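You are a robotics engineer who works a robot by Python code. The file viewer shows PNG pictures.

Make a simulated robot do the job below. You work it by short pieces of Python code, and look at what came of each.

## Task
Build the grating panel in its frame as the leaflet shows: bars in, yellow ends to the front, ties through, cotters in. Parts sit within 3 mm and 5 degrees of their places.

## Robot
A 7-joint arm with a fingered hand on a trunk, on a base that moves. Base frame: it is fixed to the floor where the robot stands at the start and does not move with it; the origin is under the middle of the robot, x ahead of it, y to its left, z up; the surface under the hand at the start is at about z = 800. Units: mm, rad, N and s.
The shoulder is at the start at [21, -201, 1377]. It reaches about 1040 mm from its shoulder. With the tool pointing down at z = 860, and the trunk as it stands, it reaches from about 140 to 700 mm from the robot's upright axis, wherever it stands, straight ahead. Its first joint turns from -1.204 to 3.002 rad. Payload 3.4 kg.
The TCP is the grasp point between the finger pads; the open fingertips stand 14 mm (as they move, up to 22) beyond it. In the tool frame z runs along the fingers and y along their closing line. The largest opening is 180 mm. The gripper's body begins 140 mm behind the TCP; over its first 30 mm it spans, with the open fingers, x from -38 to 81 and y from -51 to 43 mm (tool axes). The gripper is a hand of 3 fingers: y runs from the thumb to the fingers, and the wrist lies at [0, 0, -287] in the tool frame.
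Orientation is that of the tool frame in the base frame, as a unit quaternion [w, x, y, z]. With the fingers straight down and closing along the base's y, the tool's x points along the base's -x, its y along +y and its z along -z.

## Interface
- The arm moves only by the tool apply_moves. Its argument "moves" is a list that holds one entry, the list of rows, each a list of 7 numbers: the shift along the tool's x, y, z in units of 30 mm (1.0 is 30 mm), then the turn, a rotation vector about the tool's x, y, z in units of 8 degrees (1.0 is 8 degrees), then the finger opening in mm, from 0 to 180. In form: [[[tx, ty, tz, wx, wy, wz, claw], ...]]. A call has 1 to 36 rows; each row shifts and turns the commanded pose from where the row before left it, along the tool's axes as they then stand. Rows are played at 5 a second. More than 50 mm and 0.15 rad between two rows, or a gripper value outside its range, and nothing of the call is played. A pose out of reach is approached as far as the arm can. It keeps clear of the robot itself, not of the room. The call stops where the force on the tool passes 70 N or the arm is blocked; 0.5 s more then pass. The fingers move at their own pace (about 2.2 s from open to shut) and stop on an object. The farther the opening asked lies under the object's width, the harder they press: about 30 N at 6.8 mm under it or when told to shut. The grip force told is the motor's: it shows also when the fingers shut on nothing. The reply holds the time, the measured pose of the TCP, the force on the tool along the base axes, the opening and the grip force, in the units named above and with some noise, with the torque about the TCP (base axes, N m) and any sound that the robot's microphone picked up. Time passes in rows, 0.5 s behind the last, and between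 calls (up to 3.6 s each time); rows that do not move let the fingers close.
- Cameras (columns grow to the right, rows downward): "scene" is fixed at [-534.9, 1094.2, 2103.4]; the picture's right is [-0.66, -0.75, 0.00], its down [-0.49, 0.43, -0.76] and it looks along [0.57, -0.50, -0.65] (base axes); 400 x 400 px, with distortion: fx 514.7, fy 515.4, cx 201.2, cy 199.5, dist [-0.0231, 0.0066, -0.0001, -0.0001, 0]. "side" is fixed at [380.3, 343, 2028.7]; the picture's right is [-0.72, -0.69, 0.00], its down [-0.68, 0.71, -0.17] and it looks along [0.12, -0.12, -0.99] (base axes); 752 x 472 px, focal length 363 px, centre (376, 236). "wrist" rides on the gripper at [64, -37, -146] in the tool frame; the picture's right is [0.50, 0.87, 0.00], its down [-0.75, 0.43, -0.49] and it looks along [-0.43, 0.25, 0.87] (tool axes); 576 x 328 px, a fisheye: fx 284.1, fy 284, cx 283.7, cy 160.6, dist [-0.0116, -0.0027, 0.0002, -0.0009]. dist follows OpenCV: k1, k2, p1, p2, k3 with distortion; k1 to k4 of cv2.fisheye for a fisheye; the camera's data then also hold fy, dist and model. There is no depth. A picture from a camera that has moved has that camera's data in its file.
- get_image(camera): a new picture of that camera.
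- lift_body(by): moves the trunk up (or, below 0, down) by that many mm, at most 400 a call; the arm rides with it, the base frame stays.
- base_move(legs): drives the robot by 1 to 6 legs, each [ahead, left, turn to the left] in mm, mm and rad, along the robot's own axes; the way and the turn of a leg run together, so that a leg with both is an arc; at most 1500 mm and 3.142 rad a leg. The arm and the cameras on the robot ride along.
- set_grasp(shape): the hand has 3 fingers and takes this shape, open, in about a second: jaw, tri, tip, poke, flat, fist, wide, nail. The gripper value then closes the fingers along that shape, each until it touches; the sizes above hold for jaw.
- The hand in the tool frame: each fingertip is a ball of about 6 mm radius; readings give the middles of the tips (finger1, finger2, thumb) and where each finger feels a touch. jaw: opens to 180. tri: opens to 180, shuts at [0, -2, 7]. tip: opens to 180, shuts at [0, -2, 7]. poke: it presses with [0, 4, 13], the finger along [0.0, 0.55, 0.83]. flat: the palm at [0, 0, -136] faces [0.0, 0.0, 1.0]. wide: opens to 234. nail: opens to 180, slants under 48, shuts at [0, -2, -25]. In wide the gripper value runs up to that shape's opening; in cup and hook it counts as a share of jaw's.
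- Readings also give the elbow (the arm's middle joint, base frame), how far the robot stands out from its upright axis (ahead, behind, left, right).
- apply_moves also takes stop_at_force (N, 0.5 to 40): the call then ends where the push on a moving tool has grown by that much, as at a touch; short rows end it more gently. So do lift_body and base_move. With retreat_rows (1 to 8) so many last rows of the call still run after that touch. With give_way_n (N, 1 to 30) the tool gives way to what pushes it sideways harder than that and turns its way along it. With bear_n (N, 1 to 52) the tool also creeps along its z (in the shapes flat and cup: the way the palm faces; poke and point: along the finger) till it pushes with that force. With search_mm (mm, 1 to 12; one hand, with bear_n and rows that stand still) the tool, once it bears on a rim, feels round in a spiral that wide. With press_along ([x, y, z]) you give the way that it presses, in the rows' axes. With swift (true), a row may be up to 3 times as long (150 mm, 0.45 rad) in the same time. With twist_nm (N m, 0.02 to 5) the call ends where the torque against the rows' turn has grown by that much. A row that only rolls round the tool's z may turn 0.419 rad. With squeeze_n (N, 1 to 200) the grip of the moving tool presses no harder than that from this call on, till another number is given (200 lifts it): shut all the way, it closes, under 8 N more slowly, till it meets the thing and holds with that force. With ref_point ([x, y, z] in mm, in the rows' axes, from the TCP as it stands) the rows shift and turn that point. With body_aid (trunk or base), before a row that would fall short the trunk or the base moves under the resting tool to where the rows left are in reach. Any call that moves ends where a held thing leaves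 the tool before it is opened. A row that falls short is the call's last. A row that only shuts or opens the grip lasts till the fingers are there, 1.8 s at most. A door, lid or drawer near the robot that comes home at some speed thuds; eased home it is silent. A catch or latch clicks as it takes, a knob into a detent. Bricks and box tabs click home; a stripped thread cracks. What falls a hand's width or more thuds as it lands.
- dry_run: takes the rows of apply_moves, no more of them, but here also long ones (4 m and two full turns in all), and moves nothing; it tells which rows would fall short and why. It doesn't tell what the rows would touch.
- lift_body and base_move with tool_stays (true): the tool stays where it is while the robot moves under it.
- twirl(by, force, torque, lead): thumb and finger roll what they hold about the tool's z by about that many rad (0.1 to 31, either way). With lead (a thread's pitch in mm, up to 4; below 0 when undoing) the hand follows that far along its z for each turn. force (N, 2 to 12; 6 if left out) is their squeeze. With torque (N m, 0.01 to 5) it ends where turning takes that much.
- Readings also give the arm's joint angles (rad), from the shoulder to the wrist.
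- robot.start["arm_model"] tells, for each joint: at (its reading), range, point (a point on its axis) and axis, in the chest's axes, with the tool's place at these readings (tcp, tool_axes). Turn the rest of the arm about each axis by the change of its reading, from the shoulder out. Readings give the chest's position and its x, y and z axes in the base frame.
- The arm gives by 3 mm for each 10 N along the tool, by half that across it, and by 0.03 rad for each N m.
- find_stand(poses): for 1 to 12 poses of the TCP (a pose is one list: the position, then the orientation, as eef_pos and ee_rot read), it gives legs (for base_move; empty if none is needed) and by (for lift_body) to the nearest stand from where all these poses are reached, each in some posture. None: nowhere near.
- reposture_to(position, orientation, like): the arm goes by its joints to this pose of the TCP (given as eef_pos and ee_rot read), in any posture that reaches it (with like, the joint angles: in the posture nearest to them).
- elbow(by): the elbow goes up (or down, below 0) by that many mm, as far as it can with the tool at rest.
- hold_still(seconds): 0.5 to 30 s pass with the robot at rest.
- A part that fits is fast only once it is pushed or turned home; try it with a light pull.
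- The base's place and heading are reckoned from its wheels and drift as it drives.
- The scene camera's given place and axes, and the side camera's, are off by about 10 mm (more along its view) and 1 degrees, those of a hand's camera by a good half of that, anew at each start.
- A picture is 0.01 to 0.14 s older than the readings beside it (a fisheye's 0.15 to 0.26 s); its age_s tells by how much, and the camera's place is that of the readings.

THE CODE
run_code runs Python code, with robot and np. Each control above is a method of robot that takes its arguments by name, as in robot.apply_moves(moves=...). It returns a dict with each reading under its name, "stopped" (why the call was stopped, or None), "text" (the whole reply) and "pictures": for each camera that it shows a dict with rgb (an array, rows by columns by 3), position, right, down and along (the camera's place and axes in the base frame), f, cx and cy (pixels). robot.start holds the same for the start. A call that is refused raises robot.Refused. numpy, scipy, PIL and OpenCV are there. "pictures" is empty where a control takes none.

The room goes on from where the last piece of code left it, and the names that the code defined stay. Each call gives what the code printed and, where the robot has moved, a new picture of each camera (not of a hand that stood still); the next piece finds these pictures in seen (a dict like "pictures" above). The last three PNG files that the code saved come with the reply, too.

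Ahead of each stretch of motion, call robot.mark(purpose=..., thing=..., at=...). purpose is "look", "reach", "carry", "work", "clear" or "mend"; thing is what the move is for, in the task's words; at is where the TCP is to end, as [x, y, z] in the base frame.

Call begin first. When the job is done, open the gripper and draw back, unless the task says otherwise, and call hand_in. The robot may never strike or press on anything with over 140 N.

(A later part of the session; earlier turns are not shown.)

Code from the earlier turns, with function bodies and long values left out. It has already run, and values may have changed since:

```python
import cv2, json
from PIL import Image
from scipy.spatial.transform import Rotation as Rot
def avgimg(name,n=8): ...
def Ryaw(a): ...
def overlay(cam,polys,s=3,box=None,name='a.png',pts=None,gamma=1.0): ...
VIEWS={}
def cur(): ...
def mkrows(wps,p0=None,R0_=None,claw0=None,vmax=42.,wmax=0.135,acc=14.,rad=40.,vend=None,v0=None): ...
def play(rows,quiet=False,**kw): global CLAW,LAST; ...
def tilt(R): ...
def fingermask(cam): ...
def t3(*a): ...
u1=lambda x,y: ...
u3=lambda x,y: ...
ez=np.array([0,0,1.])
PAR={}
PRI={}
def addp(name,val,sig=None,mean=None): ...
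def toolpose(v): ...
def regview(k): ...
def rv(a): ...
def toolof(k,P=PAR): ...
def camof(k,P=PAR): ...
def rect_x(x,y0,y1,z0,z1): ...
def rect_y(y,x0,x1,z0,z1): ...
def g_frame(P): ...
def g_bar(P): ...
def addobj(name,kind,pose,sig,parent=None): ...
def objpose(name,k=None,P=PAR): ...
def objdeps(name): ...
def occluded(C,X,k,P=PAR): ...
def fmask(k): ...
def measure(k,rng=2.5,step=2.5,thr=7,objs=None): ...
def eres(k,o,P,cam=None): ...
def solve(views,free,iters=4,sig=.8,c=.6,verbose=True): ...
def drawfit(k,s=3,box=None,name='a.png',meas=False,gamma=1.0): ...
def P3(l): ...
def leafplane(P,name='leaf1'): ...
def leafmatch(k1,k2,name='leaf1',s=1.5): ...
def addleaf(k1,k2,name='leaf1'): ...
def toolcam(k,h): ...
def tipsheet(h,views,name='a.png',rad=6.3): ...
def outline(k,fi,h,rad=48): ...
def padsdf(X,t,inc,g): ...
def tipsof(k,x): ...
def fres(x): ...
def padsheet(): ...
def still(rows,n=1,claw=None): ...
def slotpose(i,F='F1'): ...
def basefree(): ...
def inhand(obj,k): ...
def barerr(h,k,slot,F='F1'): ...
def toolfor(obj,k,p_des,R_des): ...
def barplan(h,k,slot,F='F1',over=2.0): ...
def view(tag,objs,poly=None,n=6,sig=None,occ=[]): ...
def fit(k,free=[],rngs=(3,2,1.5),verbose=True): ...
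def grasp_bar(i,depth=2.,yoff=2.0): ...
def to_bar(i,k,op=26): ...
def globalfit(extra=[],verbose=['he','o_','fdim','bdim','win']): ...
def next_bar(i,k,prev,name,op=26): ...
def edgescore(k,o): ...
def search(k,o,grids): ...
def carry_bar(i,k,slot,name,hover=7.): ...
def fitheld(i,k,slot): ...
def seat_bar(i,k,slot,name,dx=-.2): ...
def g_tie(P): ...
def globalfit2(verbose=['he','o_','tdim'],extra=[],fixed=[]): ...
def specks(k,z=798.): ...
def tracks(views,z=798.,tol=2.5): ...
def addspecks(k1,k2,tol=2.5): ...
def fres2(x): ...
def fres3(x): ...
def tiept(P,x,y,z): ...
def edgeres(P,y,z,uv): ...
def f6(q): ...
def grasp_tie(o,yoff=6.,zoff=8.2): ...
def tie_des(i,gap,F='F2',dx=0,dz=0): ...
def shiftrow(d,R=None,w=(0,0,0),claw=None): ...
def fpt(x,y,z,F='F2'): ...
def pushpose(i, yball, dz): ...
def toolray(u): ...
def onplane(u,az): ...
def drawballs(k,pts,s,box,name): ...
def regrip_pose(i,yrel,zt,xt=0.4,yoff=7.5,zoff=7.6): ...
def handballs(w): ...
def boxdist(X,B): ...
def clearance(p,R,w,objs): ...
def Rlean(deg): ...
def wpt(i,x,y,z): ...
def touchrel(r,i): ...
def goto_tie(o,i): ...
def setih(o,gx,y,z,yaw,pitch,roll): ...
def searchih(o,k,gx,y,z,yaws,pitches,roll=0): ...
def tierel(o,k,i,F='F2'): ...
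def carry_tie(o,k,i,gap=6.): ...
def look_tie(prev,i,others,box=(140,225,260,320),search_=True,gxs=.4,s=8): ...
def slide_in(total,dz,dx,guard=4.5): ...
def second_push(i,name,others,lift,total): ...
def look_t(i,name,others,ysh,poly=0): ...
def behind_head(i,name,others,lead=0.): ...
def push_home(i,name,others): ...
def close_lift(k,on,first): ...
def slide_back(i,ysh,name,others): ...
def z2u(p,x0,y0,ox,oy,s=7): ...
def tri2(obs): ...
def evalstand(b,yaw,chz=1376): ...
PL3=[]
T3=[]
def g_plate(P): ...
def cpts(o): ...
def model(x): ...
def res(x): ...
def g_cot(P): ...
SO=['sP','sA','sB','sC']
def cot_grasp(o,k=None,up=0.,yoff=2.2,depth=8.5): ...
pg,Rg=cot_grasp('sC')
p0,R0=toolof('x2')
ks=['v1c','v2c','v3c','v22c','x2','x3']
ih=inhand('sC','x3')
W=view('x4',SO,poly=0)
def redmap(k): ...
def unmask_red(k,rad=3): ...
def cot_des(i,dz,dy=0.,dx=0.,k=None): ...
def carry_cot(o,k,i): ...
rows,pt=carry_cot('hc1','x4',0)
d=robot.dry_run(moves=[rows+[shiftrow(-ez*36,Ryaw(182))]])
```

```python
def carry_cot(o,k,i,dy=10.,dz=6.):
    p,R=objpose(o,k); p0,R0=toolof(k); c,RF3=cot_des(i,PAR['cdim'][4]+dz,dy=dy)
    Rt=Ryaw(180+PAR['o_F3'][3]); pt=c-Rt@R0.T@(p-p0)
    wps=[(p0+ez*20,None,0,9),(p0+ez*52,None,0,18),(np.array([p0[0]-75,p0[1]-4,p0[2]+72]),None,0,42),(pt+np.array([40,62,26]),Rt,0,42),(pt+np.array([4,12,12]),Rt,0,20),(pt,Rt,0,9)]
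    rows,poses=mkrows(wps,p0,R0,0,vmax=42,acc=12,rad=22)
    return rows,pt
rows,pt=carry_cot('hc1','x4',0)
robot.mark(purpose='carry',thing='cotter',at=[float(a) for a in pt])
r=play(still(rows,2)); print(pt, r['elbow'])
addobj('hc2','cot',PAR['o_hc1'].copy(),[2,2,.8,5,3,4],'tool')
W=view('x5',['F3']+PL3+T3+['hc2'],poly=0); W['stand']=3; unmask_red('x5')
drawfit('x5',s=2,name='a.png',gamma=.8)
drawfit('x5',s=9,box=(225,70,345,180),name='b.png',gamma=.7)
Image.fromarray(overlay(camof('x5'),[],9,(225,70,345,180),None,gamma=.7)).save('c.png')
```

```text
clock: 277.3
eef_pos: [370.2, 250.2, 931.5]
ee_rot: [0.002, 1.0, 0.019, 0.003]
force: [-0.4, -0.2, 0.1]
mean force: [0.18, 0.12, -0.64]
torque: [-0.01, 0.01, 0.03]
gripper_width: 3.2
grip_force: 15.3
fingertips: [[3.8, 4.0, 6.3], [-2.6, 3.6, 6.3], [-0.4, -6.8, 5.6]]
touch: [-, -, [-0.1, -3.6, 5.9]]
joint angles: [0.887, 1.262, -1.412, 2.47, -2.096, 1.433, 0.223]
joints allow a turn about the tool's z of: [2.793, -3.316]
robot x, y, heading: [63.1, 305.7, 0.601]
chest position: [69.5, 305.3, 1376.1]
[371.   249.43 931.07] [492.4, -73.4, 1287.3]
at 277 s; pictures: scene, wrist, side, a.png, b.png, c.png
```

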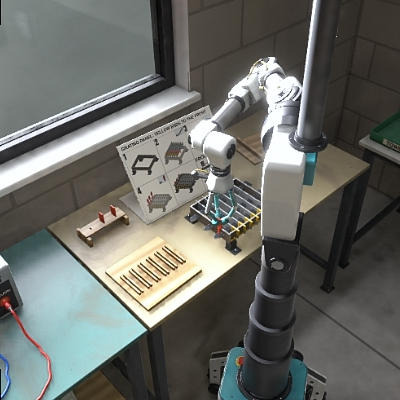

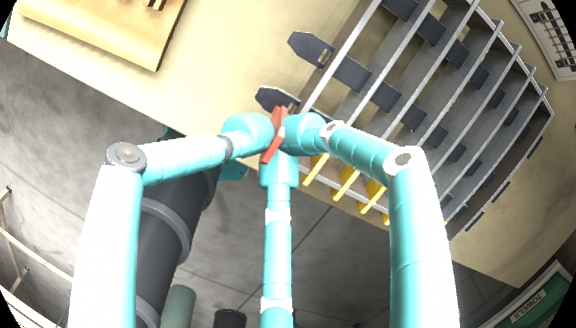

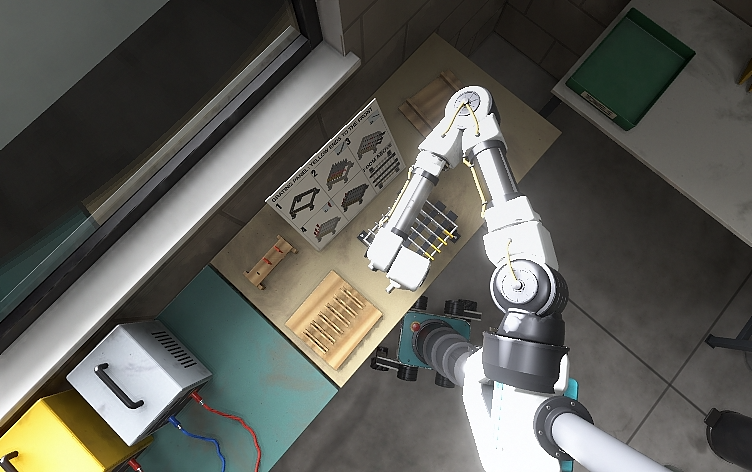

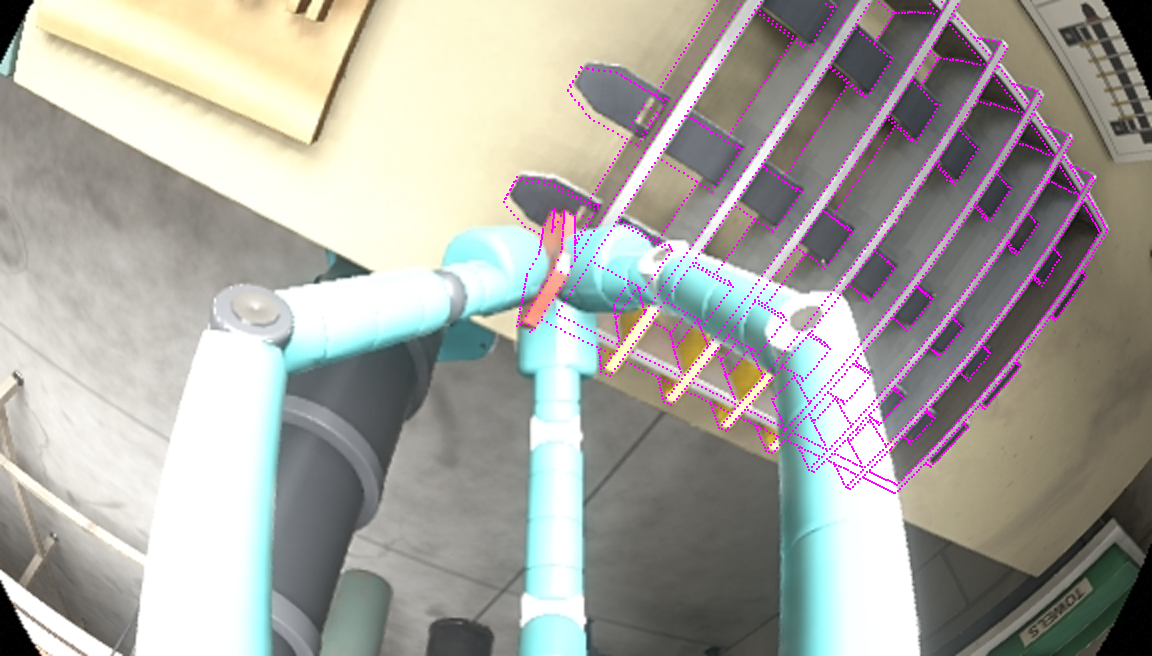

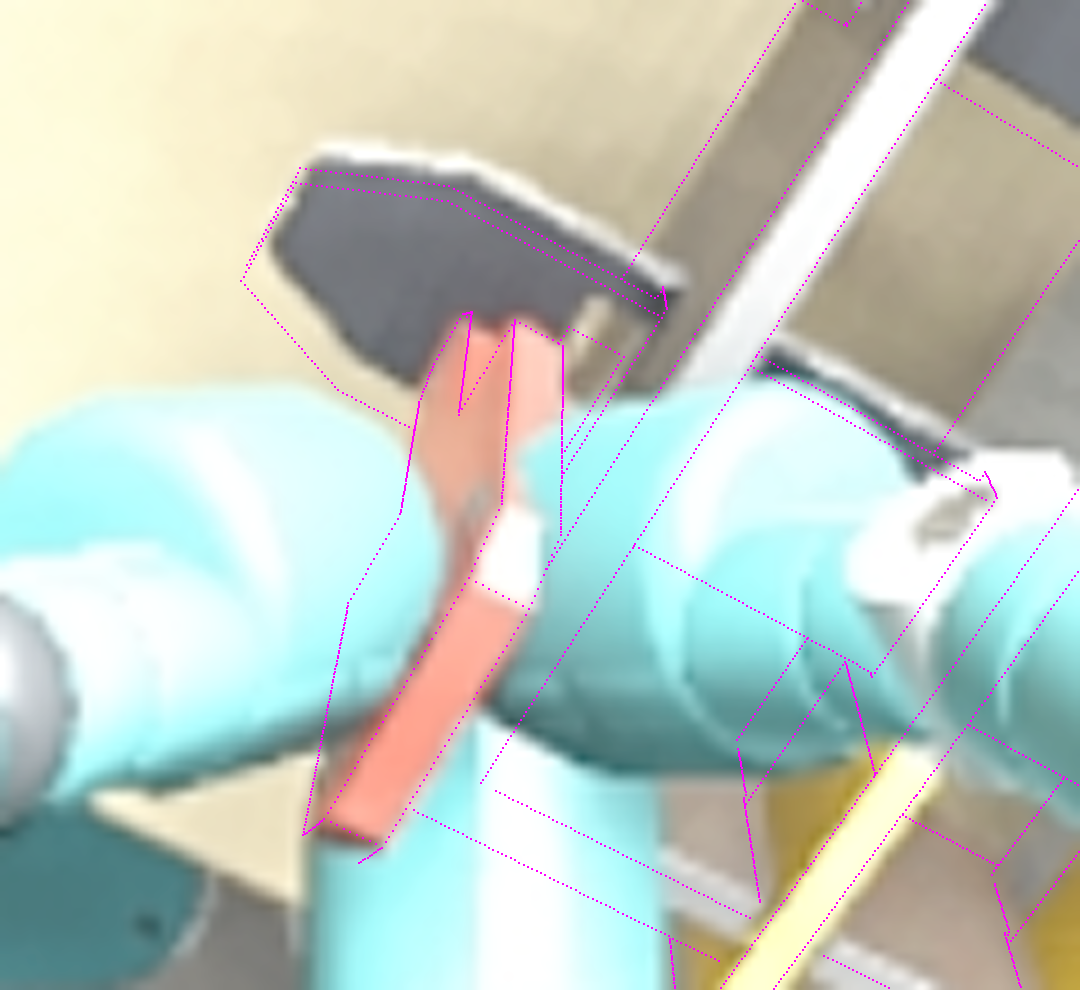

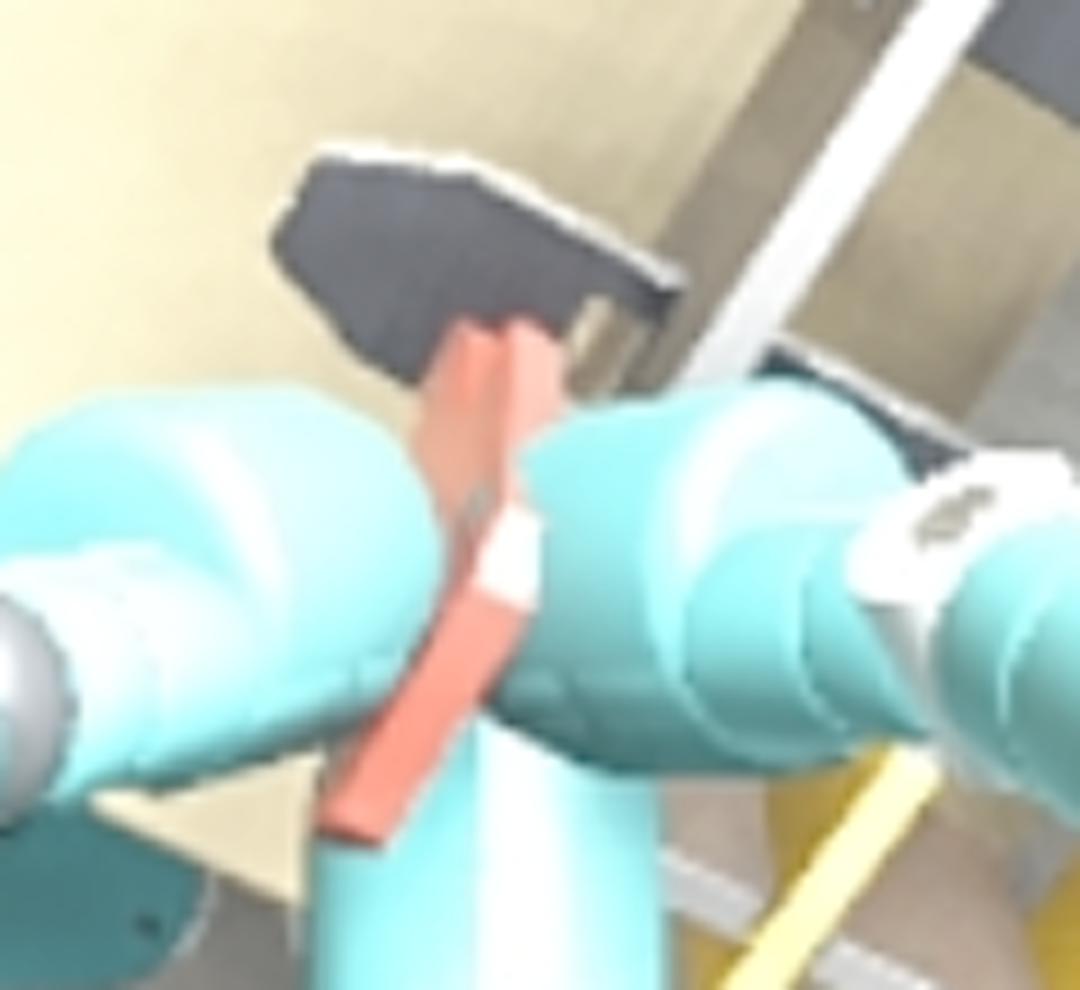

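```python
def redmap(k):
    a=VIEWS[k]['rgbf']; return (a[...,0]-np.maximum(a[...,1],a[...,2]))/(a[...,0]+30)
def unmask_red(k,rad=3):
    v=VIEWS[k]; v.pop('mask',None); m=fmask(k).copy(); a=v['rgbf']
    red=((redmap(k)>.16)&(a[...,1]-a[...,2]<.45*(a[...,0]-a[...,1])+6)).astype(np.uint8)
    box=np.zeros_like(red); box[95:175,250:300]=1
    red=cv2.dilate(red*box,np.ones((2*rad+1,2*rad+1),np.uint8)); m[red>0]=0; m[:3]=1;m[-3:]=1;m[:,:3]=1;m[:,-3:]=1; v['mask']=m
unmask_red('x5')
search('x5','F3',{0:np.arange(-1,5.1,.5),1:np.arange(-2,2.1,.5),3:[-.4,0,.4]})
PRI['o_F3'][0][:]=[439,122.9,873.4,1.95,-.02,-.01]; PRI['o_F3'][1][:]=[2.5,1.5,.5,.4,.05,.05]
fit('x5',['o_F3','o_hc2']+['o_'+t for t in T3],rngs=(3,2,1.5))
def cotrel(o,k,i):
    p,R=objpose(o,k); c,RF3=cot_des(i,0,k=k); tip=p-R[:,2]*PAR['cdim'][4]
    ang=Rot.from_matrix(RF3.T@R).as_euler('ZYX',degrees=True); t=RF3.T@(tip-c)
    print('tip rel slot',t.round(2),'shoulder',(RF3.T@(p-c)).round(2),'yaw,pitch,roll',ang.round(2)); return t,ang
cotrel('hc2','x5',0)
drawfit('x5',s=9,box=(225,70,345,180),name='b.png',gamma=1.3,meas=True)
drawfit('x5',s=6,box=(270,0,430,130),name='a.png',gamma=1.0)
```

```text
search (np.float64(2953.3519531497), array([441.45, 122.38, 873.28,   1.95,  -0.02,  -0.01])) median 2445.9480140134847
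n 945 median|r| 0.188
  pose_x5 [-0.16  0.09  0.71  0.16  0.01 -0.  ] +- [0.67 0.64 0.44 0.07 0.09 0.14]
  o_F3 [441.   122.48 873.04   1.89  -0.02  -0.04] +- [0.75 0.65 0.42 0.15 0.05 0.05]
  o_hc2 [ -0.82  -1.83 -37.53 180.49  -0.26  -0.86] +- [0.58 0.29 0.75 0.6  0.85 0.4 ]
  o_u0 [ -61.81 -116.87  -18.38   90.13   -0.     -0.01] +- [0.5  0.37 0.23 0.13 0.05 0.49]
  o_u1 [ -12.08 -116.94  -18.39   90.09   -0.     -0.01] +- [0.46 0.27 0.22 0.13 0.05 0.49]
  o_u2 [  58.15 -116.98  -18.38   90.19   -0.     -0.  ] +- [0.48 0.47 0.23 0.18 0.05 0.49]
tip rel slot [-1.74 10.8   6.94] shoulder [-1.98 11.23 37.2 ] yaw,pitch,roll [ 0.7  -0.45 -0.82]
at 277 s; pictures: b.png, a.png
```

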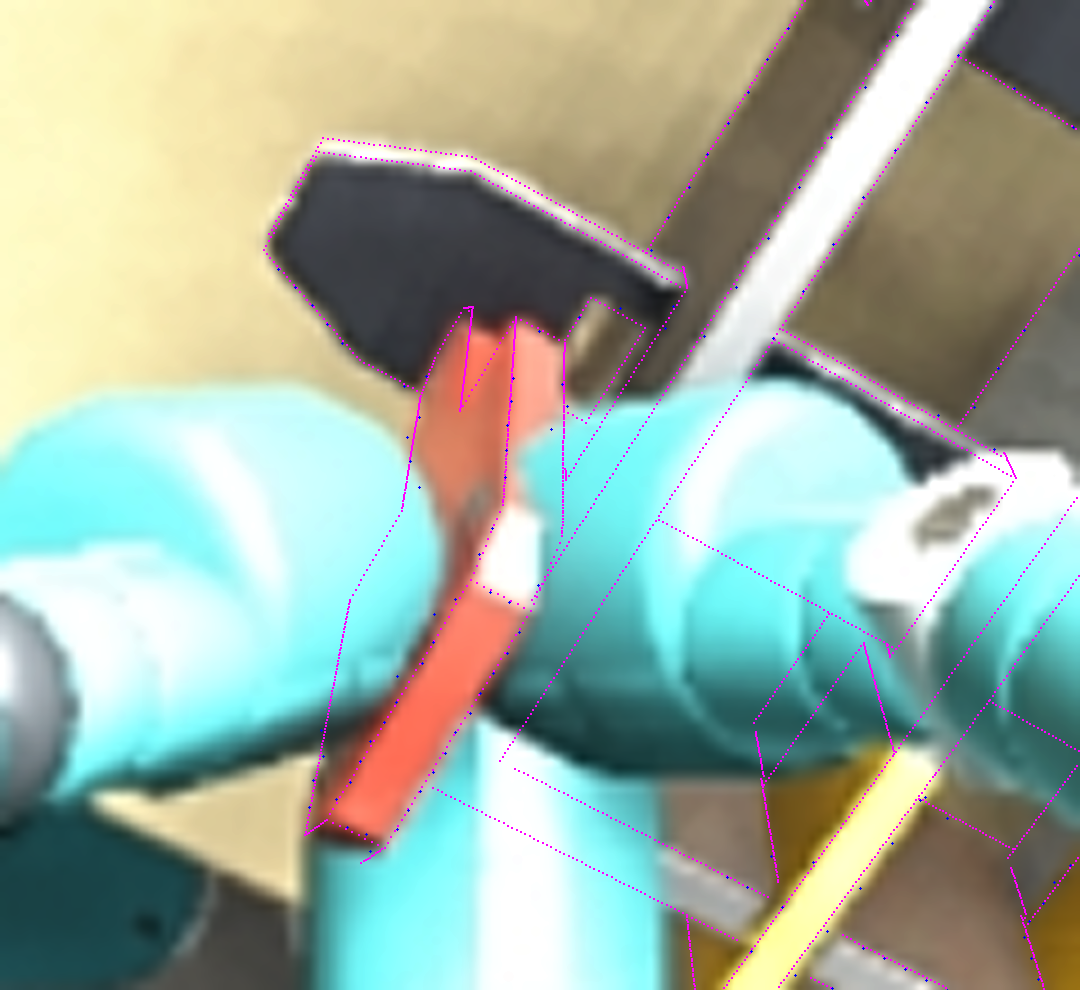

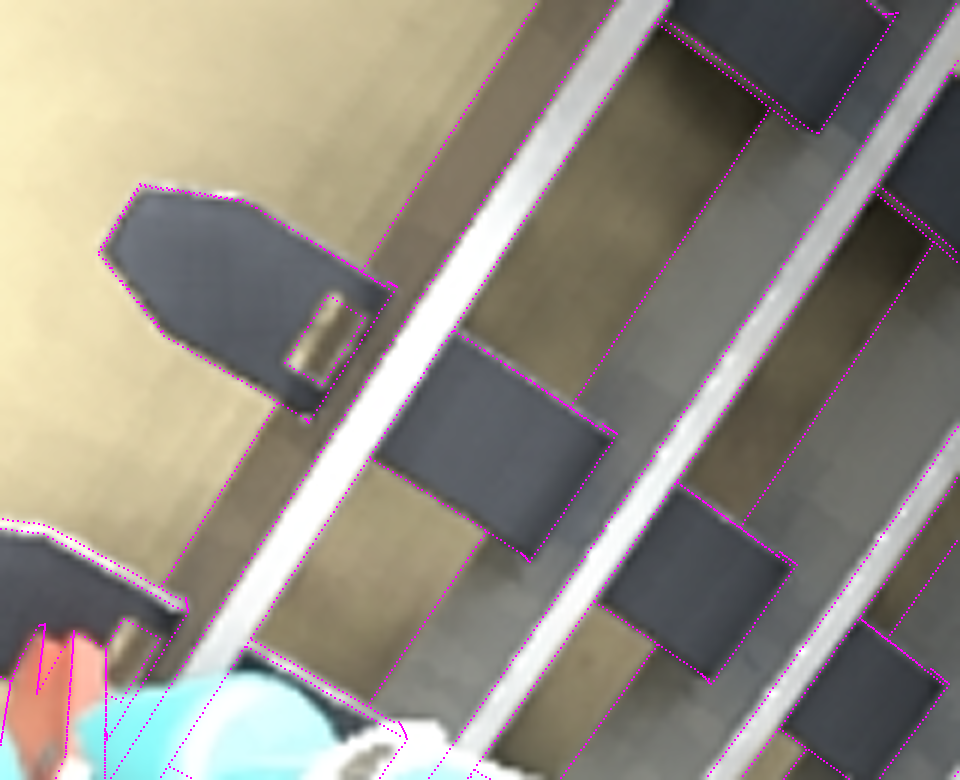

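```python
for o in ['F3']+T3: PRI['o_'+o][0][:]=PAR['o_'+o]
XN=[6]
def look_cot(prev,i,others=[],free=[],sig=[1,.8,.6,2,1.5,1.5]):
    k='x%d'%XN[0]; o='hc_%d'%XN[0]; XN[0]+=1
    addobj(o,'cot',PAR['o_'+prev].copy(),sig,'tool')
    W=view(k,['F3']+PL3+T3+others+[o],poly=0,sig=[1.2,1.2,.8,.2,.2,.2]); W['stand']=3; unmask_red(k)
    fit(k,['o_'+o]+free,rngs=(3,2,1.5)); out=cotrel(o,k,i)
    drawfit(k,s=9,box=(225,70,345,180),name='b.png',gamma=1.2)
    return k,o,out
PAR['cdim'][5]=3.5
k,o='x5','hc2'
p0,R0=toolof(k); pa,Ra=toolfor(o,k,*cot_des(0,PAR['cdim'][4]+2.5,dy=.2,k=k))
rows,poses=mkrows([(pa,Ra,0)],p0,R0,vmax=5,wmax=.02,acc=2.5,vend=1)
robot.mark(purpose='carry',thing='cotter',at=[float(a) for a in pa])
r=play(still(rows,2),stop_at_force=5)
k,o,out=look_cot(o,0)
```

```text
clock: 278.8
eef_pos: [374.4, 239.2, 926.5]
ee_rot: [-0.007, 1.0, 0.01, -0.001]
force: [0.6, 0.2, -0.9]
mean force: [0.01, -0.18, -0.07]
torque: [0.0, 0.0, 0.02]
gripper_width: 3.2
grip_force: 14.9
fingertips: [[3.8, 4.0, 6.3], [-2.6, 3.6, 6.3], [-0.4, -6.8, 5.6]]
touch: [-, -, [0.5, -3.7, 6.5]]
joint angles: [0.866, 1.319, -1.417, 2.47, -2.103, 1.374, 0.197]
joints allow a turn about the tool's z of: [2.793, -3.142]
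robot x, y, heading: [63.1, 305.7, 0.601]
chest position: [69.5, 305.2, 1376.1]
n 950 median|r| 0.193
  pose_x6 [ 0.64  0.15  0.36  0.09 -0.04 -0.02] +- [0.19 0.09 0.2  0.05 0.07 0.04]
  o_hc_6 [ -0.77  -1.96 -37.58 180.42  -0.25  -0.65] +- [0.46 0.27 0.57 0.61 0.7  0.39]
tip rel slot [0.55 0.81 1.97] shoulder [ 0.48  0.67 32.23] yaw,pitch,roll [-0.31 -0.15  0.27]
at 279 s; pictures: scene, wrist, side, b.png
```

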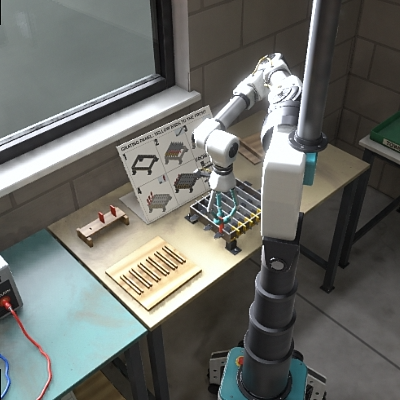

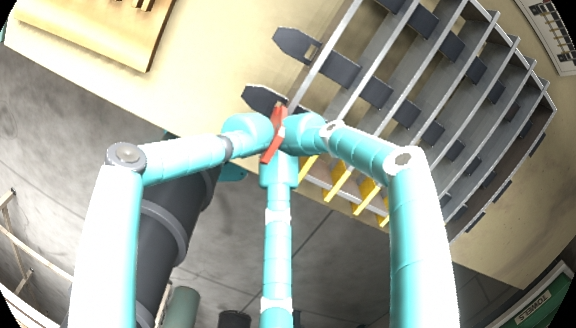

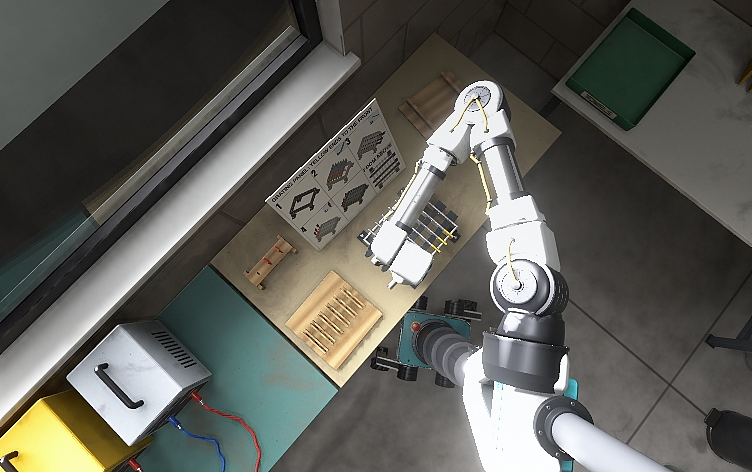

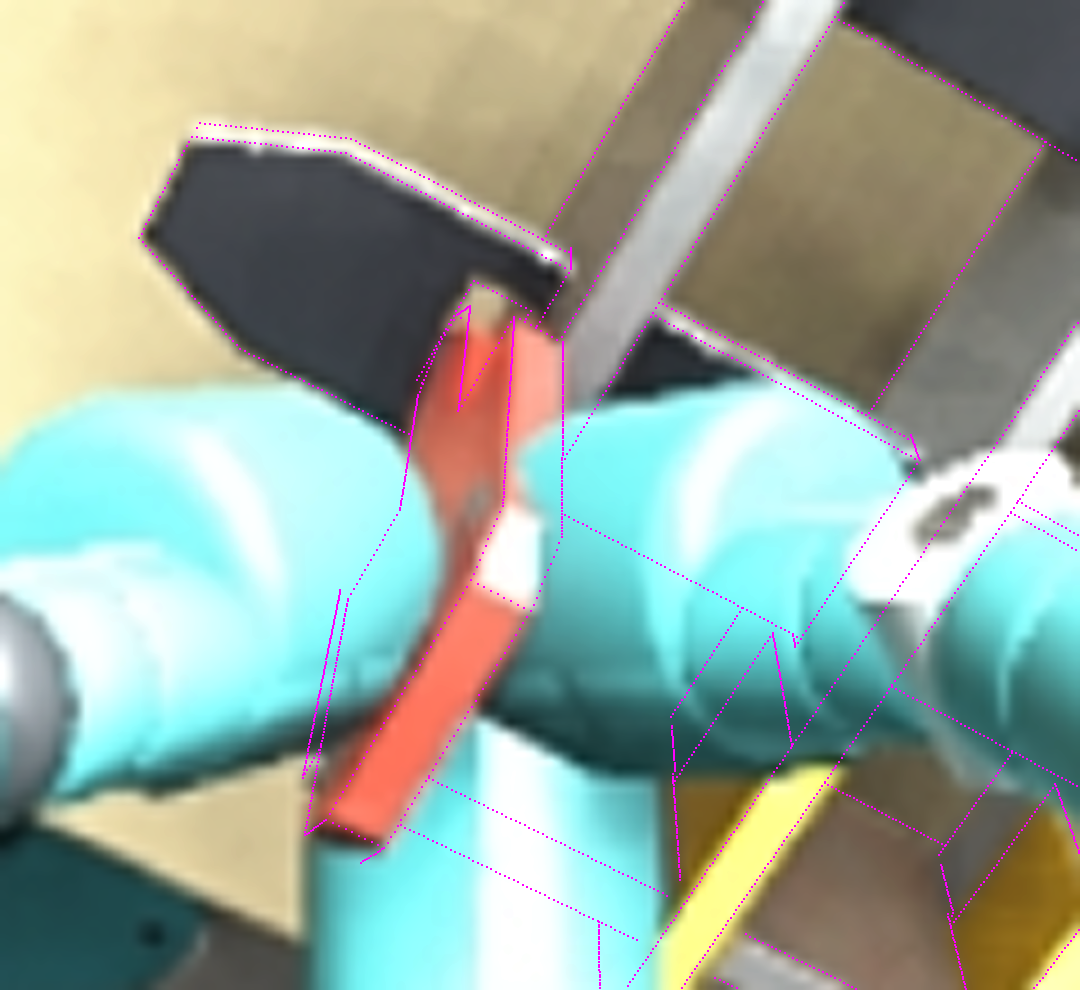

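```python
pF3,RF3=objpose('F3'); vx,vy=RF3[:,0],RF3[:,1]
def insert_cot(t,extra=1.5):
    depth=t[2]+PAR['cdim'][4]+extra
    steps=[0.3,1.2,1.5,2,3,4]; rest=depth-sum(steps)-6; n=int(np.ceil(rest/5)); steps+=[rest/n]*n+[3,2,1]
    rows=[shiftrow(-ez*s-(vx*t[0]+vy*t[1])*(.7 if j==0 else .3 if j==1 else 0)) for j,s in enumerate(steps)]
    robot.mark(purpose='carry',thing='cotter',at=[float(a) for a in cur()[0]-ez*(depth-extra)])
    return play(still(rows,2),stop_at_force=5)
r=insert_cot(out[0])
k,o,out=look_cot(o,0)
```

```text
clock: 281.9
eef_pos: [372.9, 238.6, 894.5]
ee_rot: [-0.007, 1.0, 0.01, -0.002]
force: [0.0, -0.9, 3.5]
mean force: [0.8, -0.46, 2.91]
torque: [-0.03, 0.01, 0.01]
gripper_width: 3.4
grip_force: 15.0
fingertips: [[3.8, 4.0, 6.3], [-2.6, 3.6, 6.3], [-0.4, -6.8, 5.6]]
touch: [-, -, [0.4, -4.6, 5.6]]
joint angles: [0.81, 1.292, -1.449, 2.416, -2.18, 1.323, 0.195]
joints allow a turn about the tool's z of: [2.793, -3.316]
robot x, y, heading: [63.2, 305.7, 0.601]
chest position: [69.4, 305.0, 1376.1]
n 991 median|r| 0.216
  pose_x7 [ 0.17  0.21  0.61  0.09  0.03 -0.01] +- [0.12 0.07 0.16 0.04 0.06 0.04]
  o_hc_7 [ -1.01  -1.42 -37.52 180.16  -0.96  -1.42] +- [0.63 0.34 0.57 0.71 0.92 0.51]
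tip rel slot [  0.03  -1.03 -30.33] shoulder [-0.34 -0.75 -0.07] yaw,pitch,roll [-0.6  -0.7  -0.53]
at 282 s; pictures: scene, wrist, side, b.png
```

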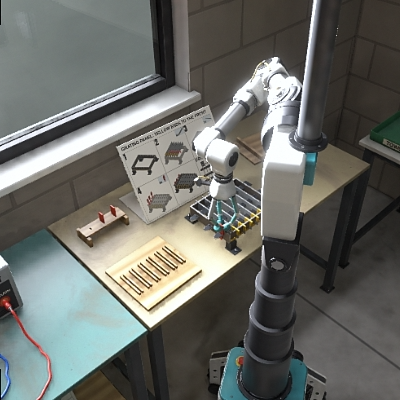

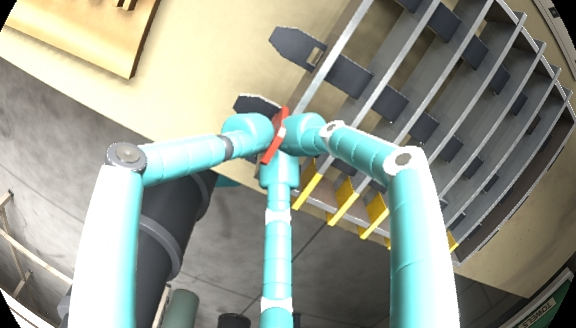

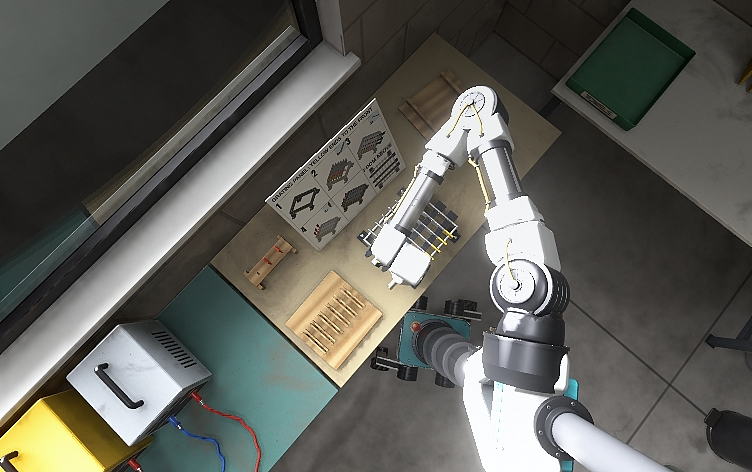

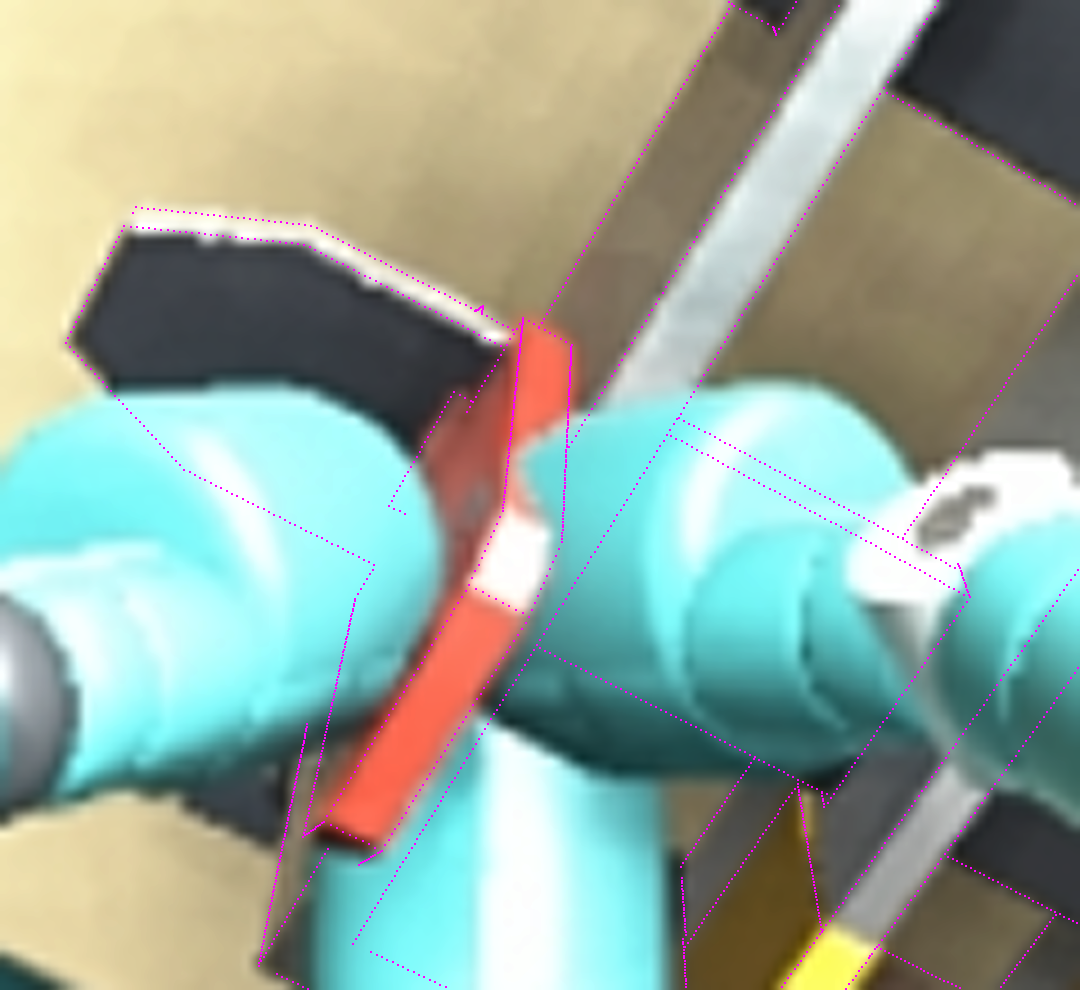

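```python
def placed_cot(o,k,i):
    p,R=objpose(o,k); pF,RF3=objpose('F3',k); addobj('c%d'%i,'cot',np.r_[RF3.T@(p-pF),0,0,0],[1,1,.8,3,1.5,2.5],'F3'); return 'c%d'%i
PC=[placed_cot(o,k,0)]
def next_cot(n,left):
    pg,Rg=cot_grasp(n); pg=pg+np.array([.6,0,-1.2]); p0,R0=cur(); p0=p0-ez*1
    wps=[(p0+ez*34+vy*1.5,None,26,18),(p0+np.array([50,70,55]),Rg,26,42),(np.array([pg[0]-60,pg[1]-6,pg[2]+58]),Rg,26,42),(pg+ez*30,Rg,26,20),(pg,Rg,26,10)]
    rows,poses=mkrows(wps,p0,R0,24,vmax=42,acc=13,rad=24)
    print([min(clearance(p,R,rw[6],PC+left).values()) for (p,R),rw in zip(poses,rows)])
    rows=[[0,0,0,0,0,0,24]]+rows
    robot.mark(purpose='clear',thing='cotter',at=[float(a) for a in p0+ez*34])
    robot.mark(purpose='reach',thing='cotter',at=[float(a) for a in pg])
    r=play(still(rows,2))
    k='x%d'%XN[0]; XN[0]+=1
    W=view(k,['sP']+left,poly=30,sig=[1.2,1.2,.8,.15,.15,.15]); W['stand']=3
    fit(k,[],rngs=(4,3,2,1.5)); ih=inhand(n,k); print('in hand',ih.round(2))
    drawfit(k,s=6,box=(210,50,400,220),name='b.png',gamma=.8)
    Image.fromarray(overlay(avgimg('scene',6),[],7,(170,170,300,270),None,gamma=.8)).save('c.png')
    return k,ih
k,ih=next_cot('sB',['sA','sB'])
```

```text
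[3.9, 14.1, 22.1, 39.2, 68.2, 98.6, 132.1, 166.3, 129.7, 96.7, 70.9, 56.7, 42.8, 30.1, 21.8, 14.3, 8.8, 4.5, 4.2]
clock: 287.3
eef_pos: [708.8, 497.2, 877.1]
ee_rot: [0.0, 1.0, 0.023, -0.002]
force: [0.2, -1.1, -0.3]
mean force: [0.26, -0.02, -0.39]
torque: [-0.04, 0.02, -0.03]
gripper_width: 27.3
grip_force: 0.0
fingertips: [[16.3, 9.9, 6.9], [-17.2, 8.8, 6.7], [-0.2, -19.7, 7.1]]
joint angles: [1.141, 0.567, -1.319, 1.011, -1.885, 1.389, -0.59]
joints allow a turn about the tool's z of: [3.665, -2.269]
robot x, y, heading: [63.2, 305.7, 0.601]
chest position: [71.2, 307.0, 1375.5]
n 171 median|r| 0.133
  pose_x8 [-0.5  -0.06  0.38  0.    0.04  0.07] +- [0.15 0.09 0.21 0.1  0.14 0.12]
in hand [   0.23   -4.01  -36.57 -179.74   -0.31    0.06]
at 287 s; pictures: scene, wrist, side, b.png, c.png
```

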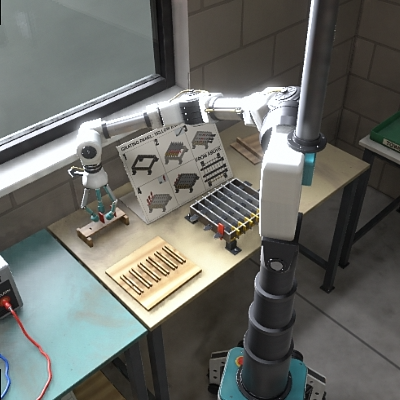

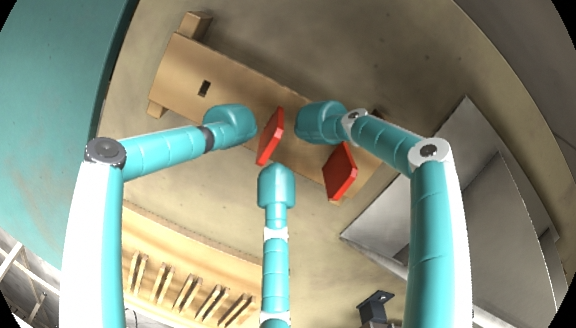

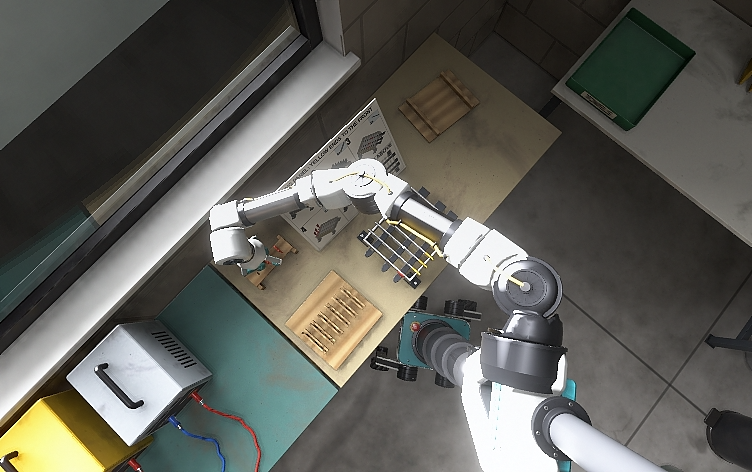

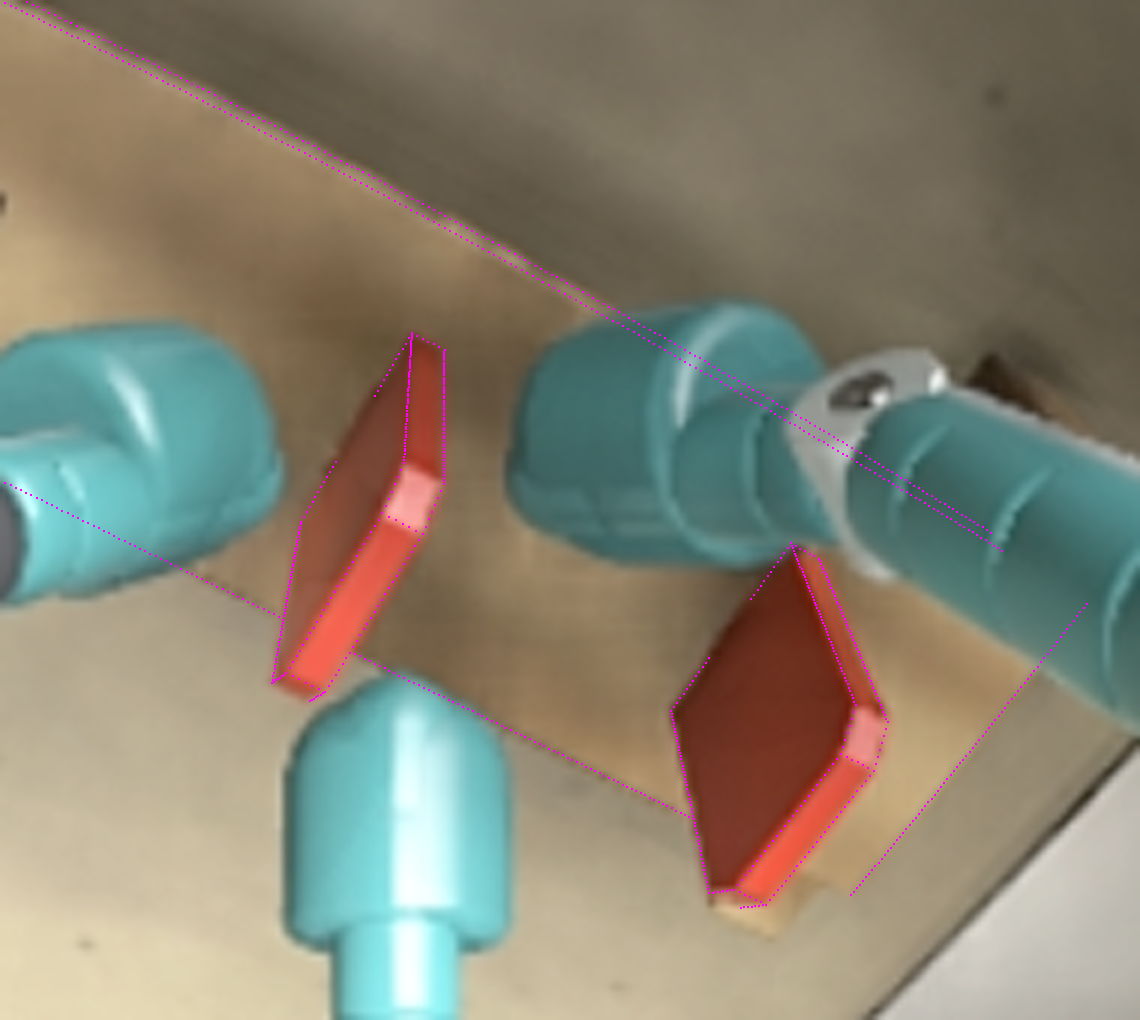

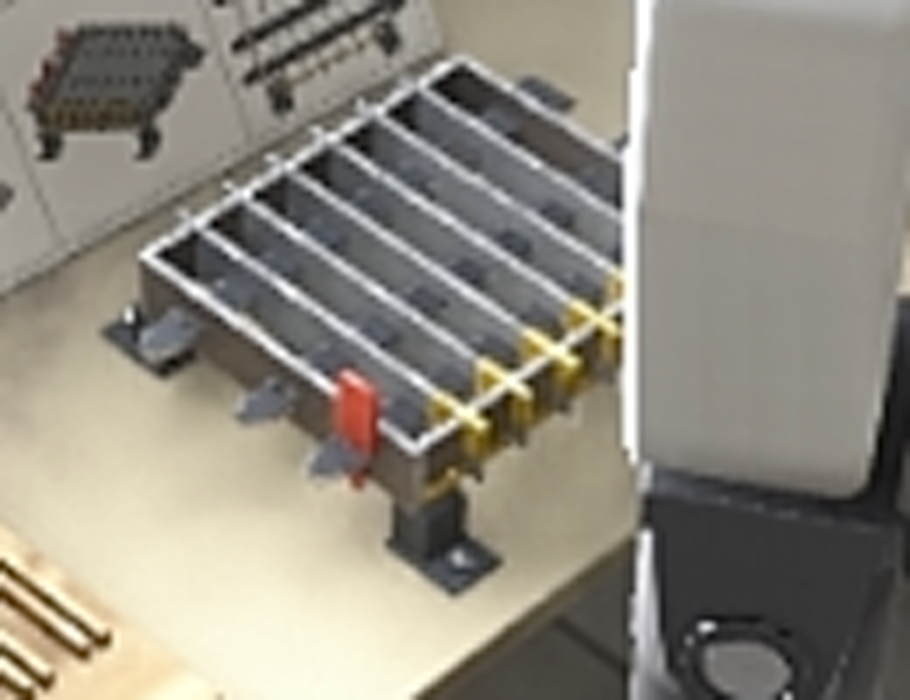

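```python
def close_cot(ih,left):
    robot.mark(purpose='reach',thing='cotter',at=[float(a) for a in cur()[0]])
    d=np.array([-(ih[0]+.5),ih[1]+1.7,-(ih[2]+37.5)])
    r=play([[float(d[0]/30),float(d[1]/30),float(d[2]/30),0,0,0,18]]+[[0,0,0,0,0,0,0]]*3,squeeze_n=15)
    k='x%d'%XN[0]; o='hc_%d'%XN[0]; XN[0]+=1
    addobj(o,'cot',[-.6,-1.8,-37.5,180.3,0,-1],[1.5,1,1.2,4,2,2],'tool')
    W=view(k,['sP']+left+[o],poly=0,sig=[1.2,1.2,.8,.15,.15,.15]); W['stand']=3; unmask_red(k)
    fit(k,['o_'+o],rngs=(3,2,1.5)); drawfit(k,s=8,box=(220,70,350,190),name='a.png',gamma=.8)
    return k,o,r
def carry_cot(o,k,i,dy=1.,dz=3.):
    p0,R0=toolof(k); pt,Rt=toolfor(o,k,*cot_des(i,PAR['cdim'][4]+dz,dy=dy))
    wps=[(p0+ez*20,None,0,9),(p0+ez*52,None,0,18),(np.array([p0[0]-75,p0[1]+4,p0[2]+72]),None,0,42),(pt+np.array([34,66,26]),Rt,0,42),(pt+np.array([1,17,8]),Rt,0,16),(pt,Rt,0,6)]
    rows,poses=mkrows(wps,p0,R0,0,vmax=42,acc=12,rad=22,vend=2)
    return rows,poses,pt
k,o,r=close_cot(ih,['sA'])
q=PAR['o_'+o]
if 2<r['gripper_width']<6 and abs(q[3]-180)<5 and abs(q[4])<3 and abs(q[5])<4:
    rows,poses,pt=carry_cot(o,k,1); print([np.round(p) for p,R in poses])
    robot.mark(purpose='carry',thing='cotter',at=[float(a) for a in pt])
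    r=play(still(rows,2)); print(pt)
    k,o,out=look_cot(o,1,PC,sig=[1.5,1.5,.8,3,2,3])
```

```text
clock: 289.2
eef_pos: [708.0, 500.5, 876.7]
ee_rot: [0.0, 1.0, 0.023, -0.002]
force: [-0.4, 0.7, -0.6]
mean force: [0.13, 0.17, 0.05]
torque: [0.0, -0.01, -0.02]
gripper_width: 1.3
grip_force: 14.9
fingertips: [[3.3, 3.7, 6.6], [-3.0, 4.1, 6.9], [-0.5, -6.7, 6.7]]
touch: [-, -, [0.5, -4.0, 7.2]]
joint angles: [1.143, 0.562, -1.321, 1.007, -1.885, 1.389, -0.588]
joints allow a turn about the tool's z of: [3.665, -2.269]
robot x, y, heading: [63.1, 305.7, 0.601]
chest position: [71.3, 307.1, 1375.5]
n 143 median|r| 0.131
  pose_x9 [-0.8  -0.29  0.17  0.09  0.06  0.18] +- [0.2  0.17 0.23 0.13 0.14 0.12]
  o_hc_9 [ -0.43  -1.31 -37.16 180.67  -0.83  -1.18] +- [0.92 0.51 1.03 0.66 1.23 0.72]
at 289 s; pictures: scene, wrist, side, a.png
```

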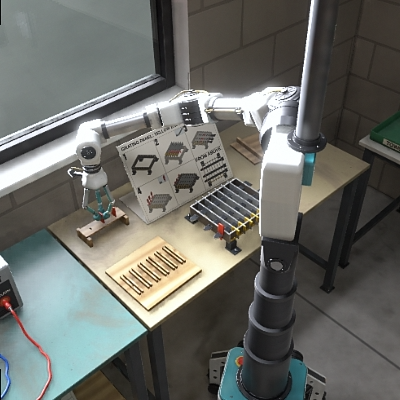

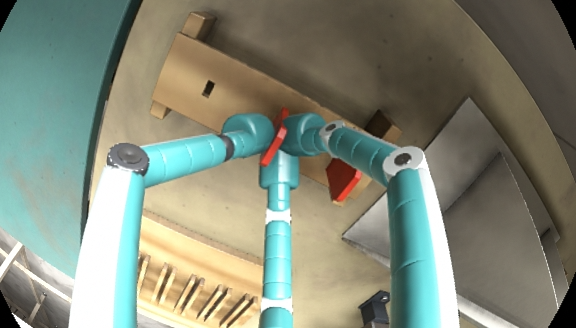

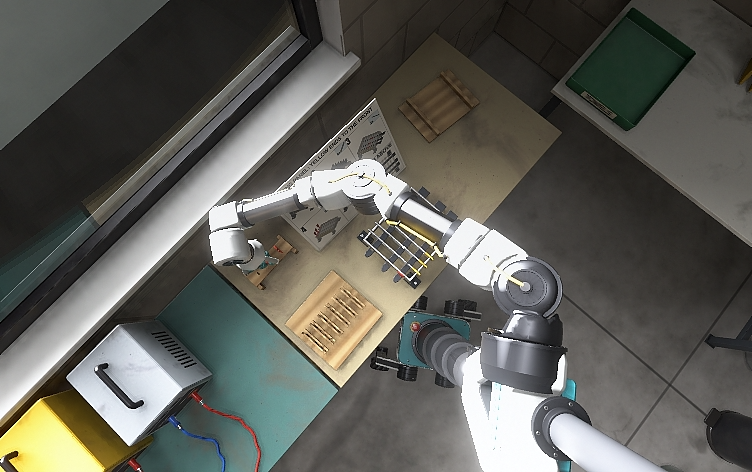

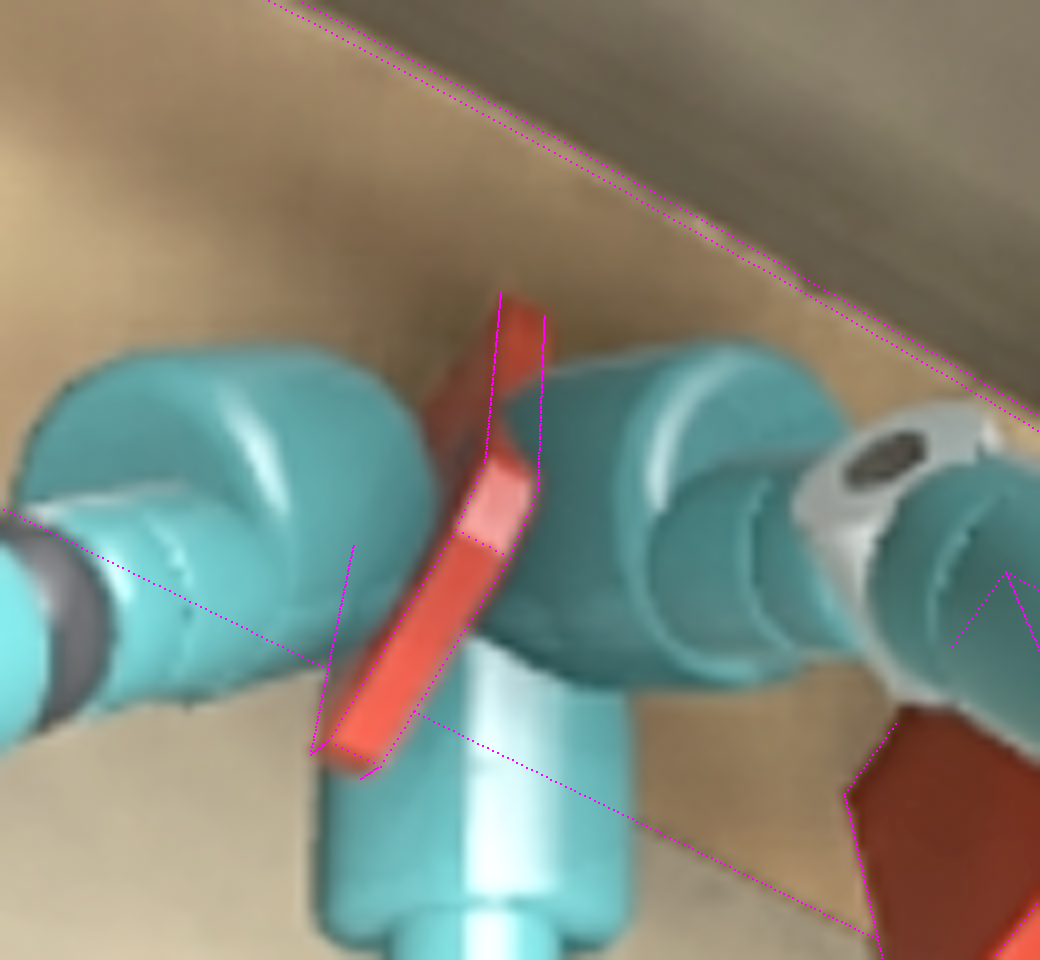

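```python
PAR['o_'+o][:]=[-.6,-1.5,-36.8,180.5,-.4,-1.0]
rows,poses,pt=carry_cot(o,k,1); print([np.round(p) for p,R in poses])
robot.mark(purpose='carry',thing='cotter',at=[float(a) for a in pt])
r=play(still(rows,2)); print(pt)
k,o,out=look_cot(o,1,PC,sig=[1.5,1.5,.8,3,2,3])
```

```text
[array([707., 500., 885.]), array([707., 500., 894.]), array([707., 500., 907.]), array([705., 500., 923.]), array([691., 501., 933.]), array([659., 502., 942.]), array([623., 493., 949.]), array([596., 462., 950.]), array([568., 431., 950.]), array([540., 400., 951.]), array([513., 369., 952.]), array([486., 339., 952.]), array([467., 317., 953.]), array([456., 303., 951.]), array([447., 291., 947.]), array([438., 278., 942.]), array([430., 265., 938.]), array([426., 257., 934.]), array([425., 252., 932.]), array([425., 246., 929.]), array([424., 242., 927.])]
clock: 293.9
eef_pos: [425.6, 241.8, 927.2]
ee_rot: [-0.008, 1.0, 0.015, -0.004]
force: [-0.2, -0.1, -1.0]
mean force: [-0.39, 0.57, -0.39]
torque: [-0.04, 0.01, 0.01]
gripper_width: 1.3
grip_force: 14.6
fingertips: [[3.3, 3.7, 6.6], [-3.0, 4.1, 6.9], [-0.5, -6.7, 6.7]]
touch: [-, -, [-0.1, -4.0, 7.3]]
joint angles: [0.885, 1.361, -1.368, 2.346, -2.005, 1.323, 0.021]
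joints allow a turn about the tool's z of: [2.967, -2.967]
robot x, y, heading: [63.1, 305.7, 0.601]
chest position: [70.3, 303.1, 1376.6]
[424.23 241.66 927.12]
n 1020 median|r| 0.199
  pose_x10 [-0.15  0.08  0.62  0.1  -0.2   0.1 ] +- [0.14 0.07 0.15 0.05 0.07 0.03]
  o_hc_10 [ -1.06  -1.39 -36.69 180.77  -1.25  -1.32] +- [0.56 0.3  0.75 0.69 0.82 0.42]
tip rel slot [2.45 0.55 2.71] shoulder [ 1.91  0.65 32.98] yaw,pitch,roll [ 0.66 -1.02 -0.19]
at 294 s; pictures: scene, wrist, side, b.png
```

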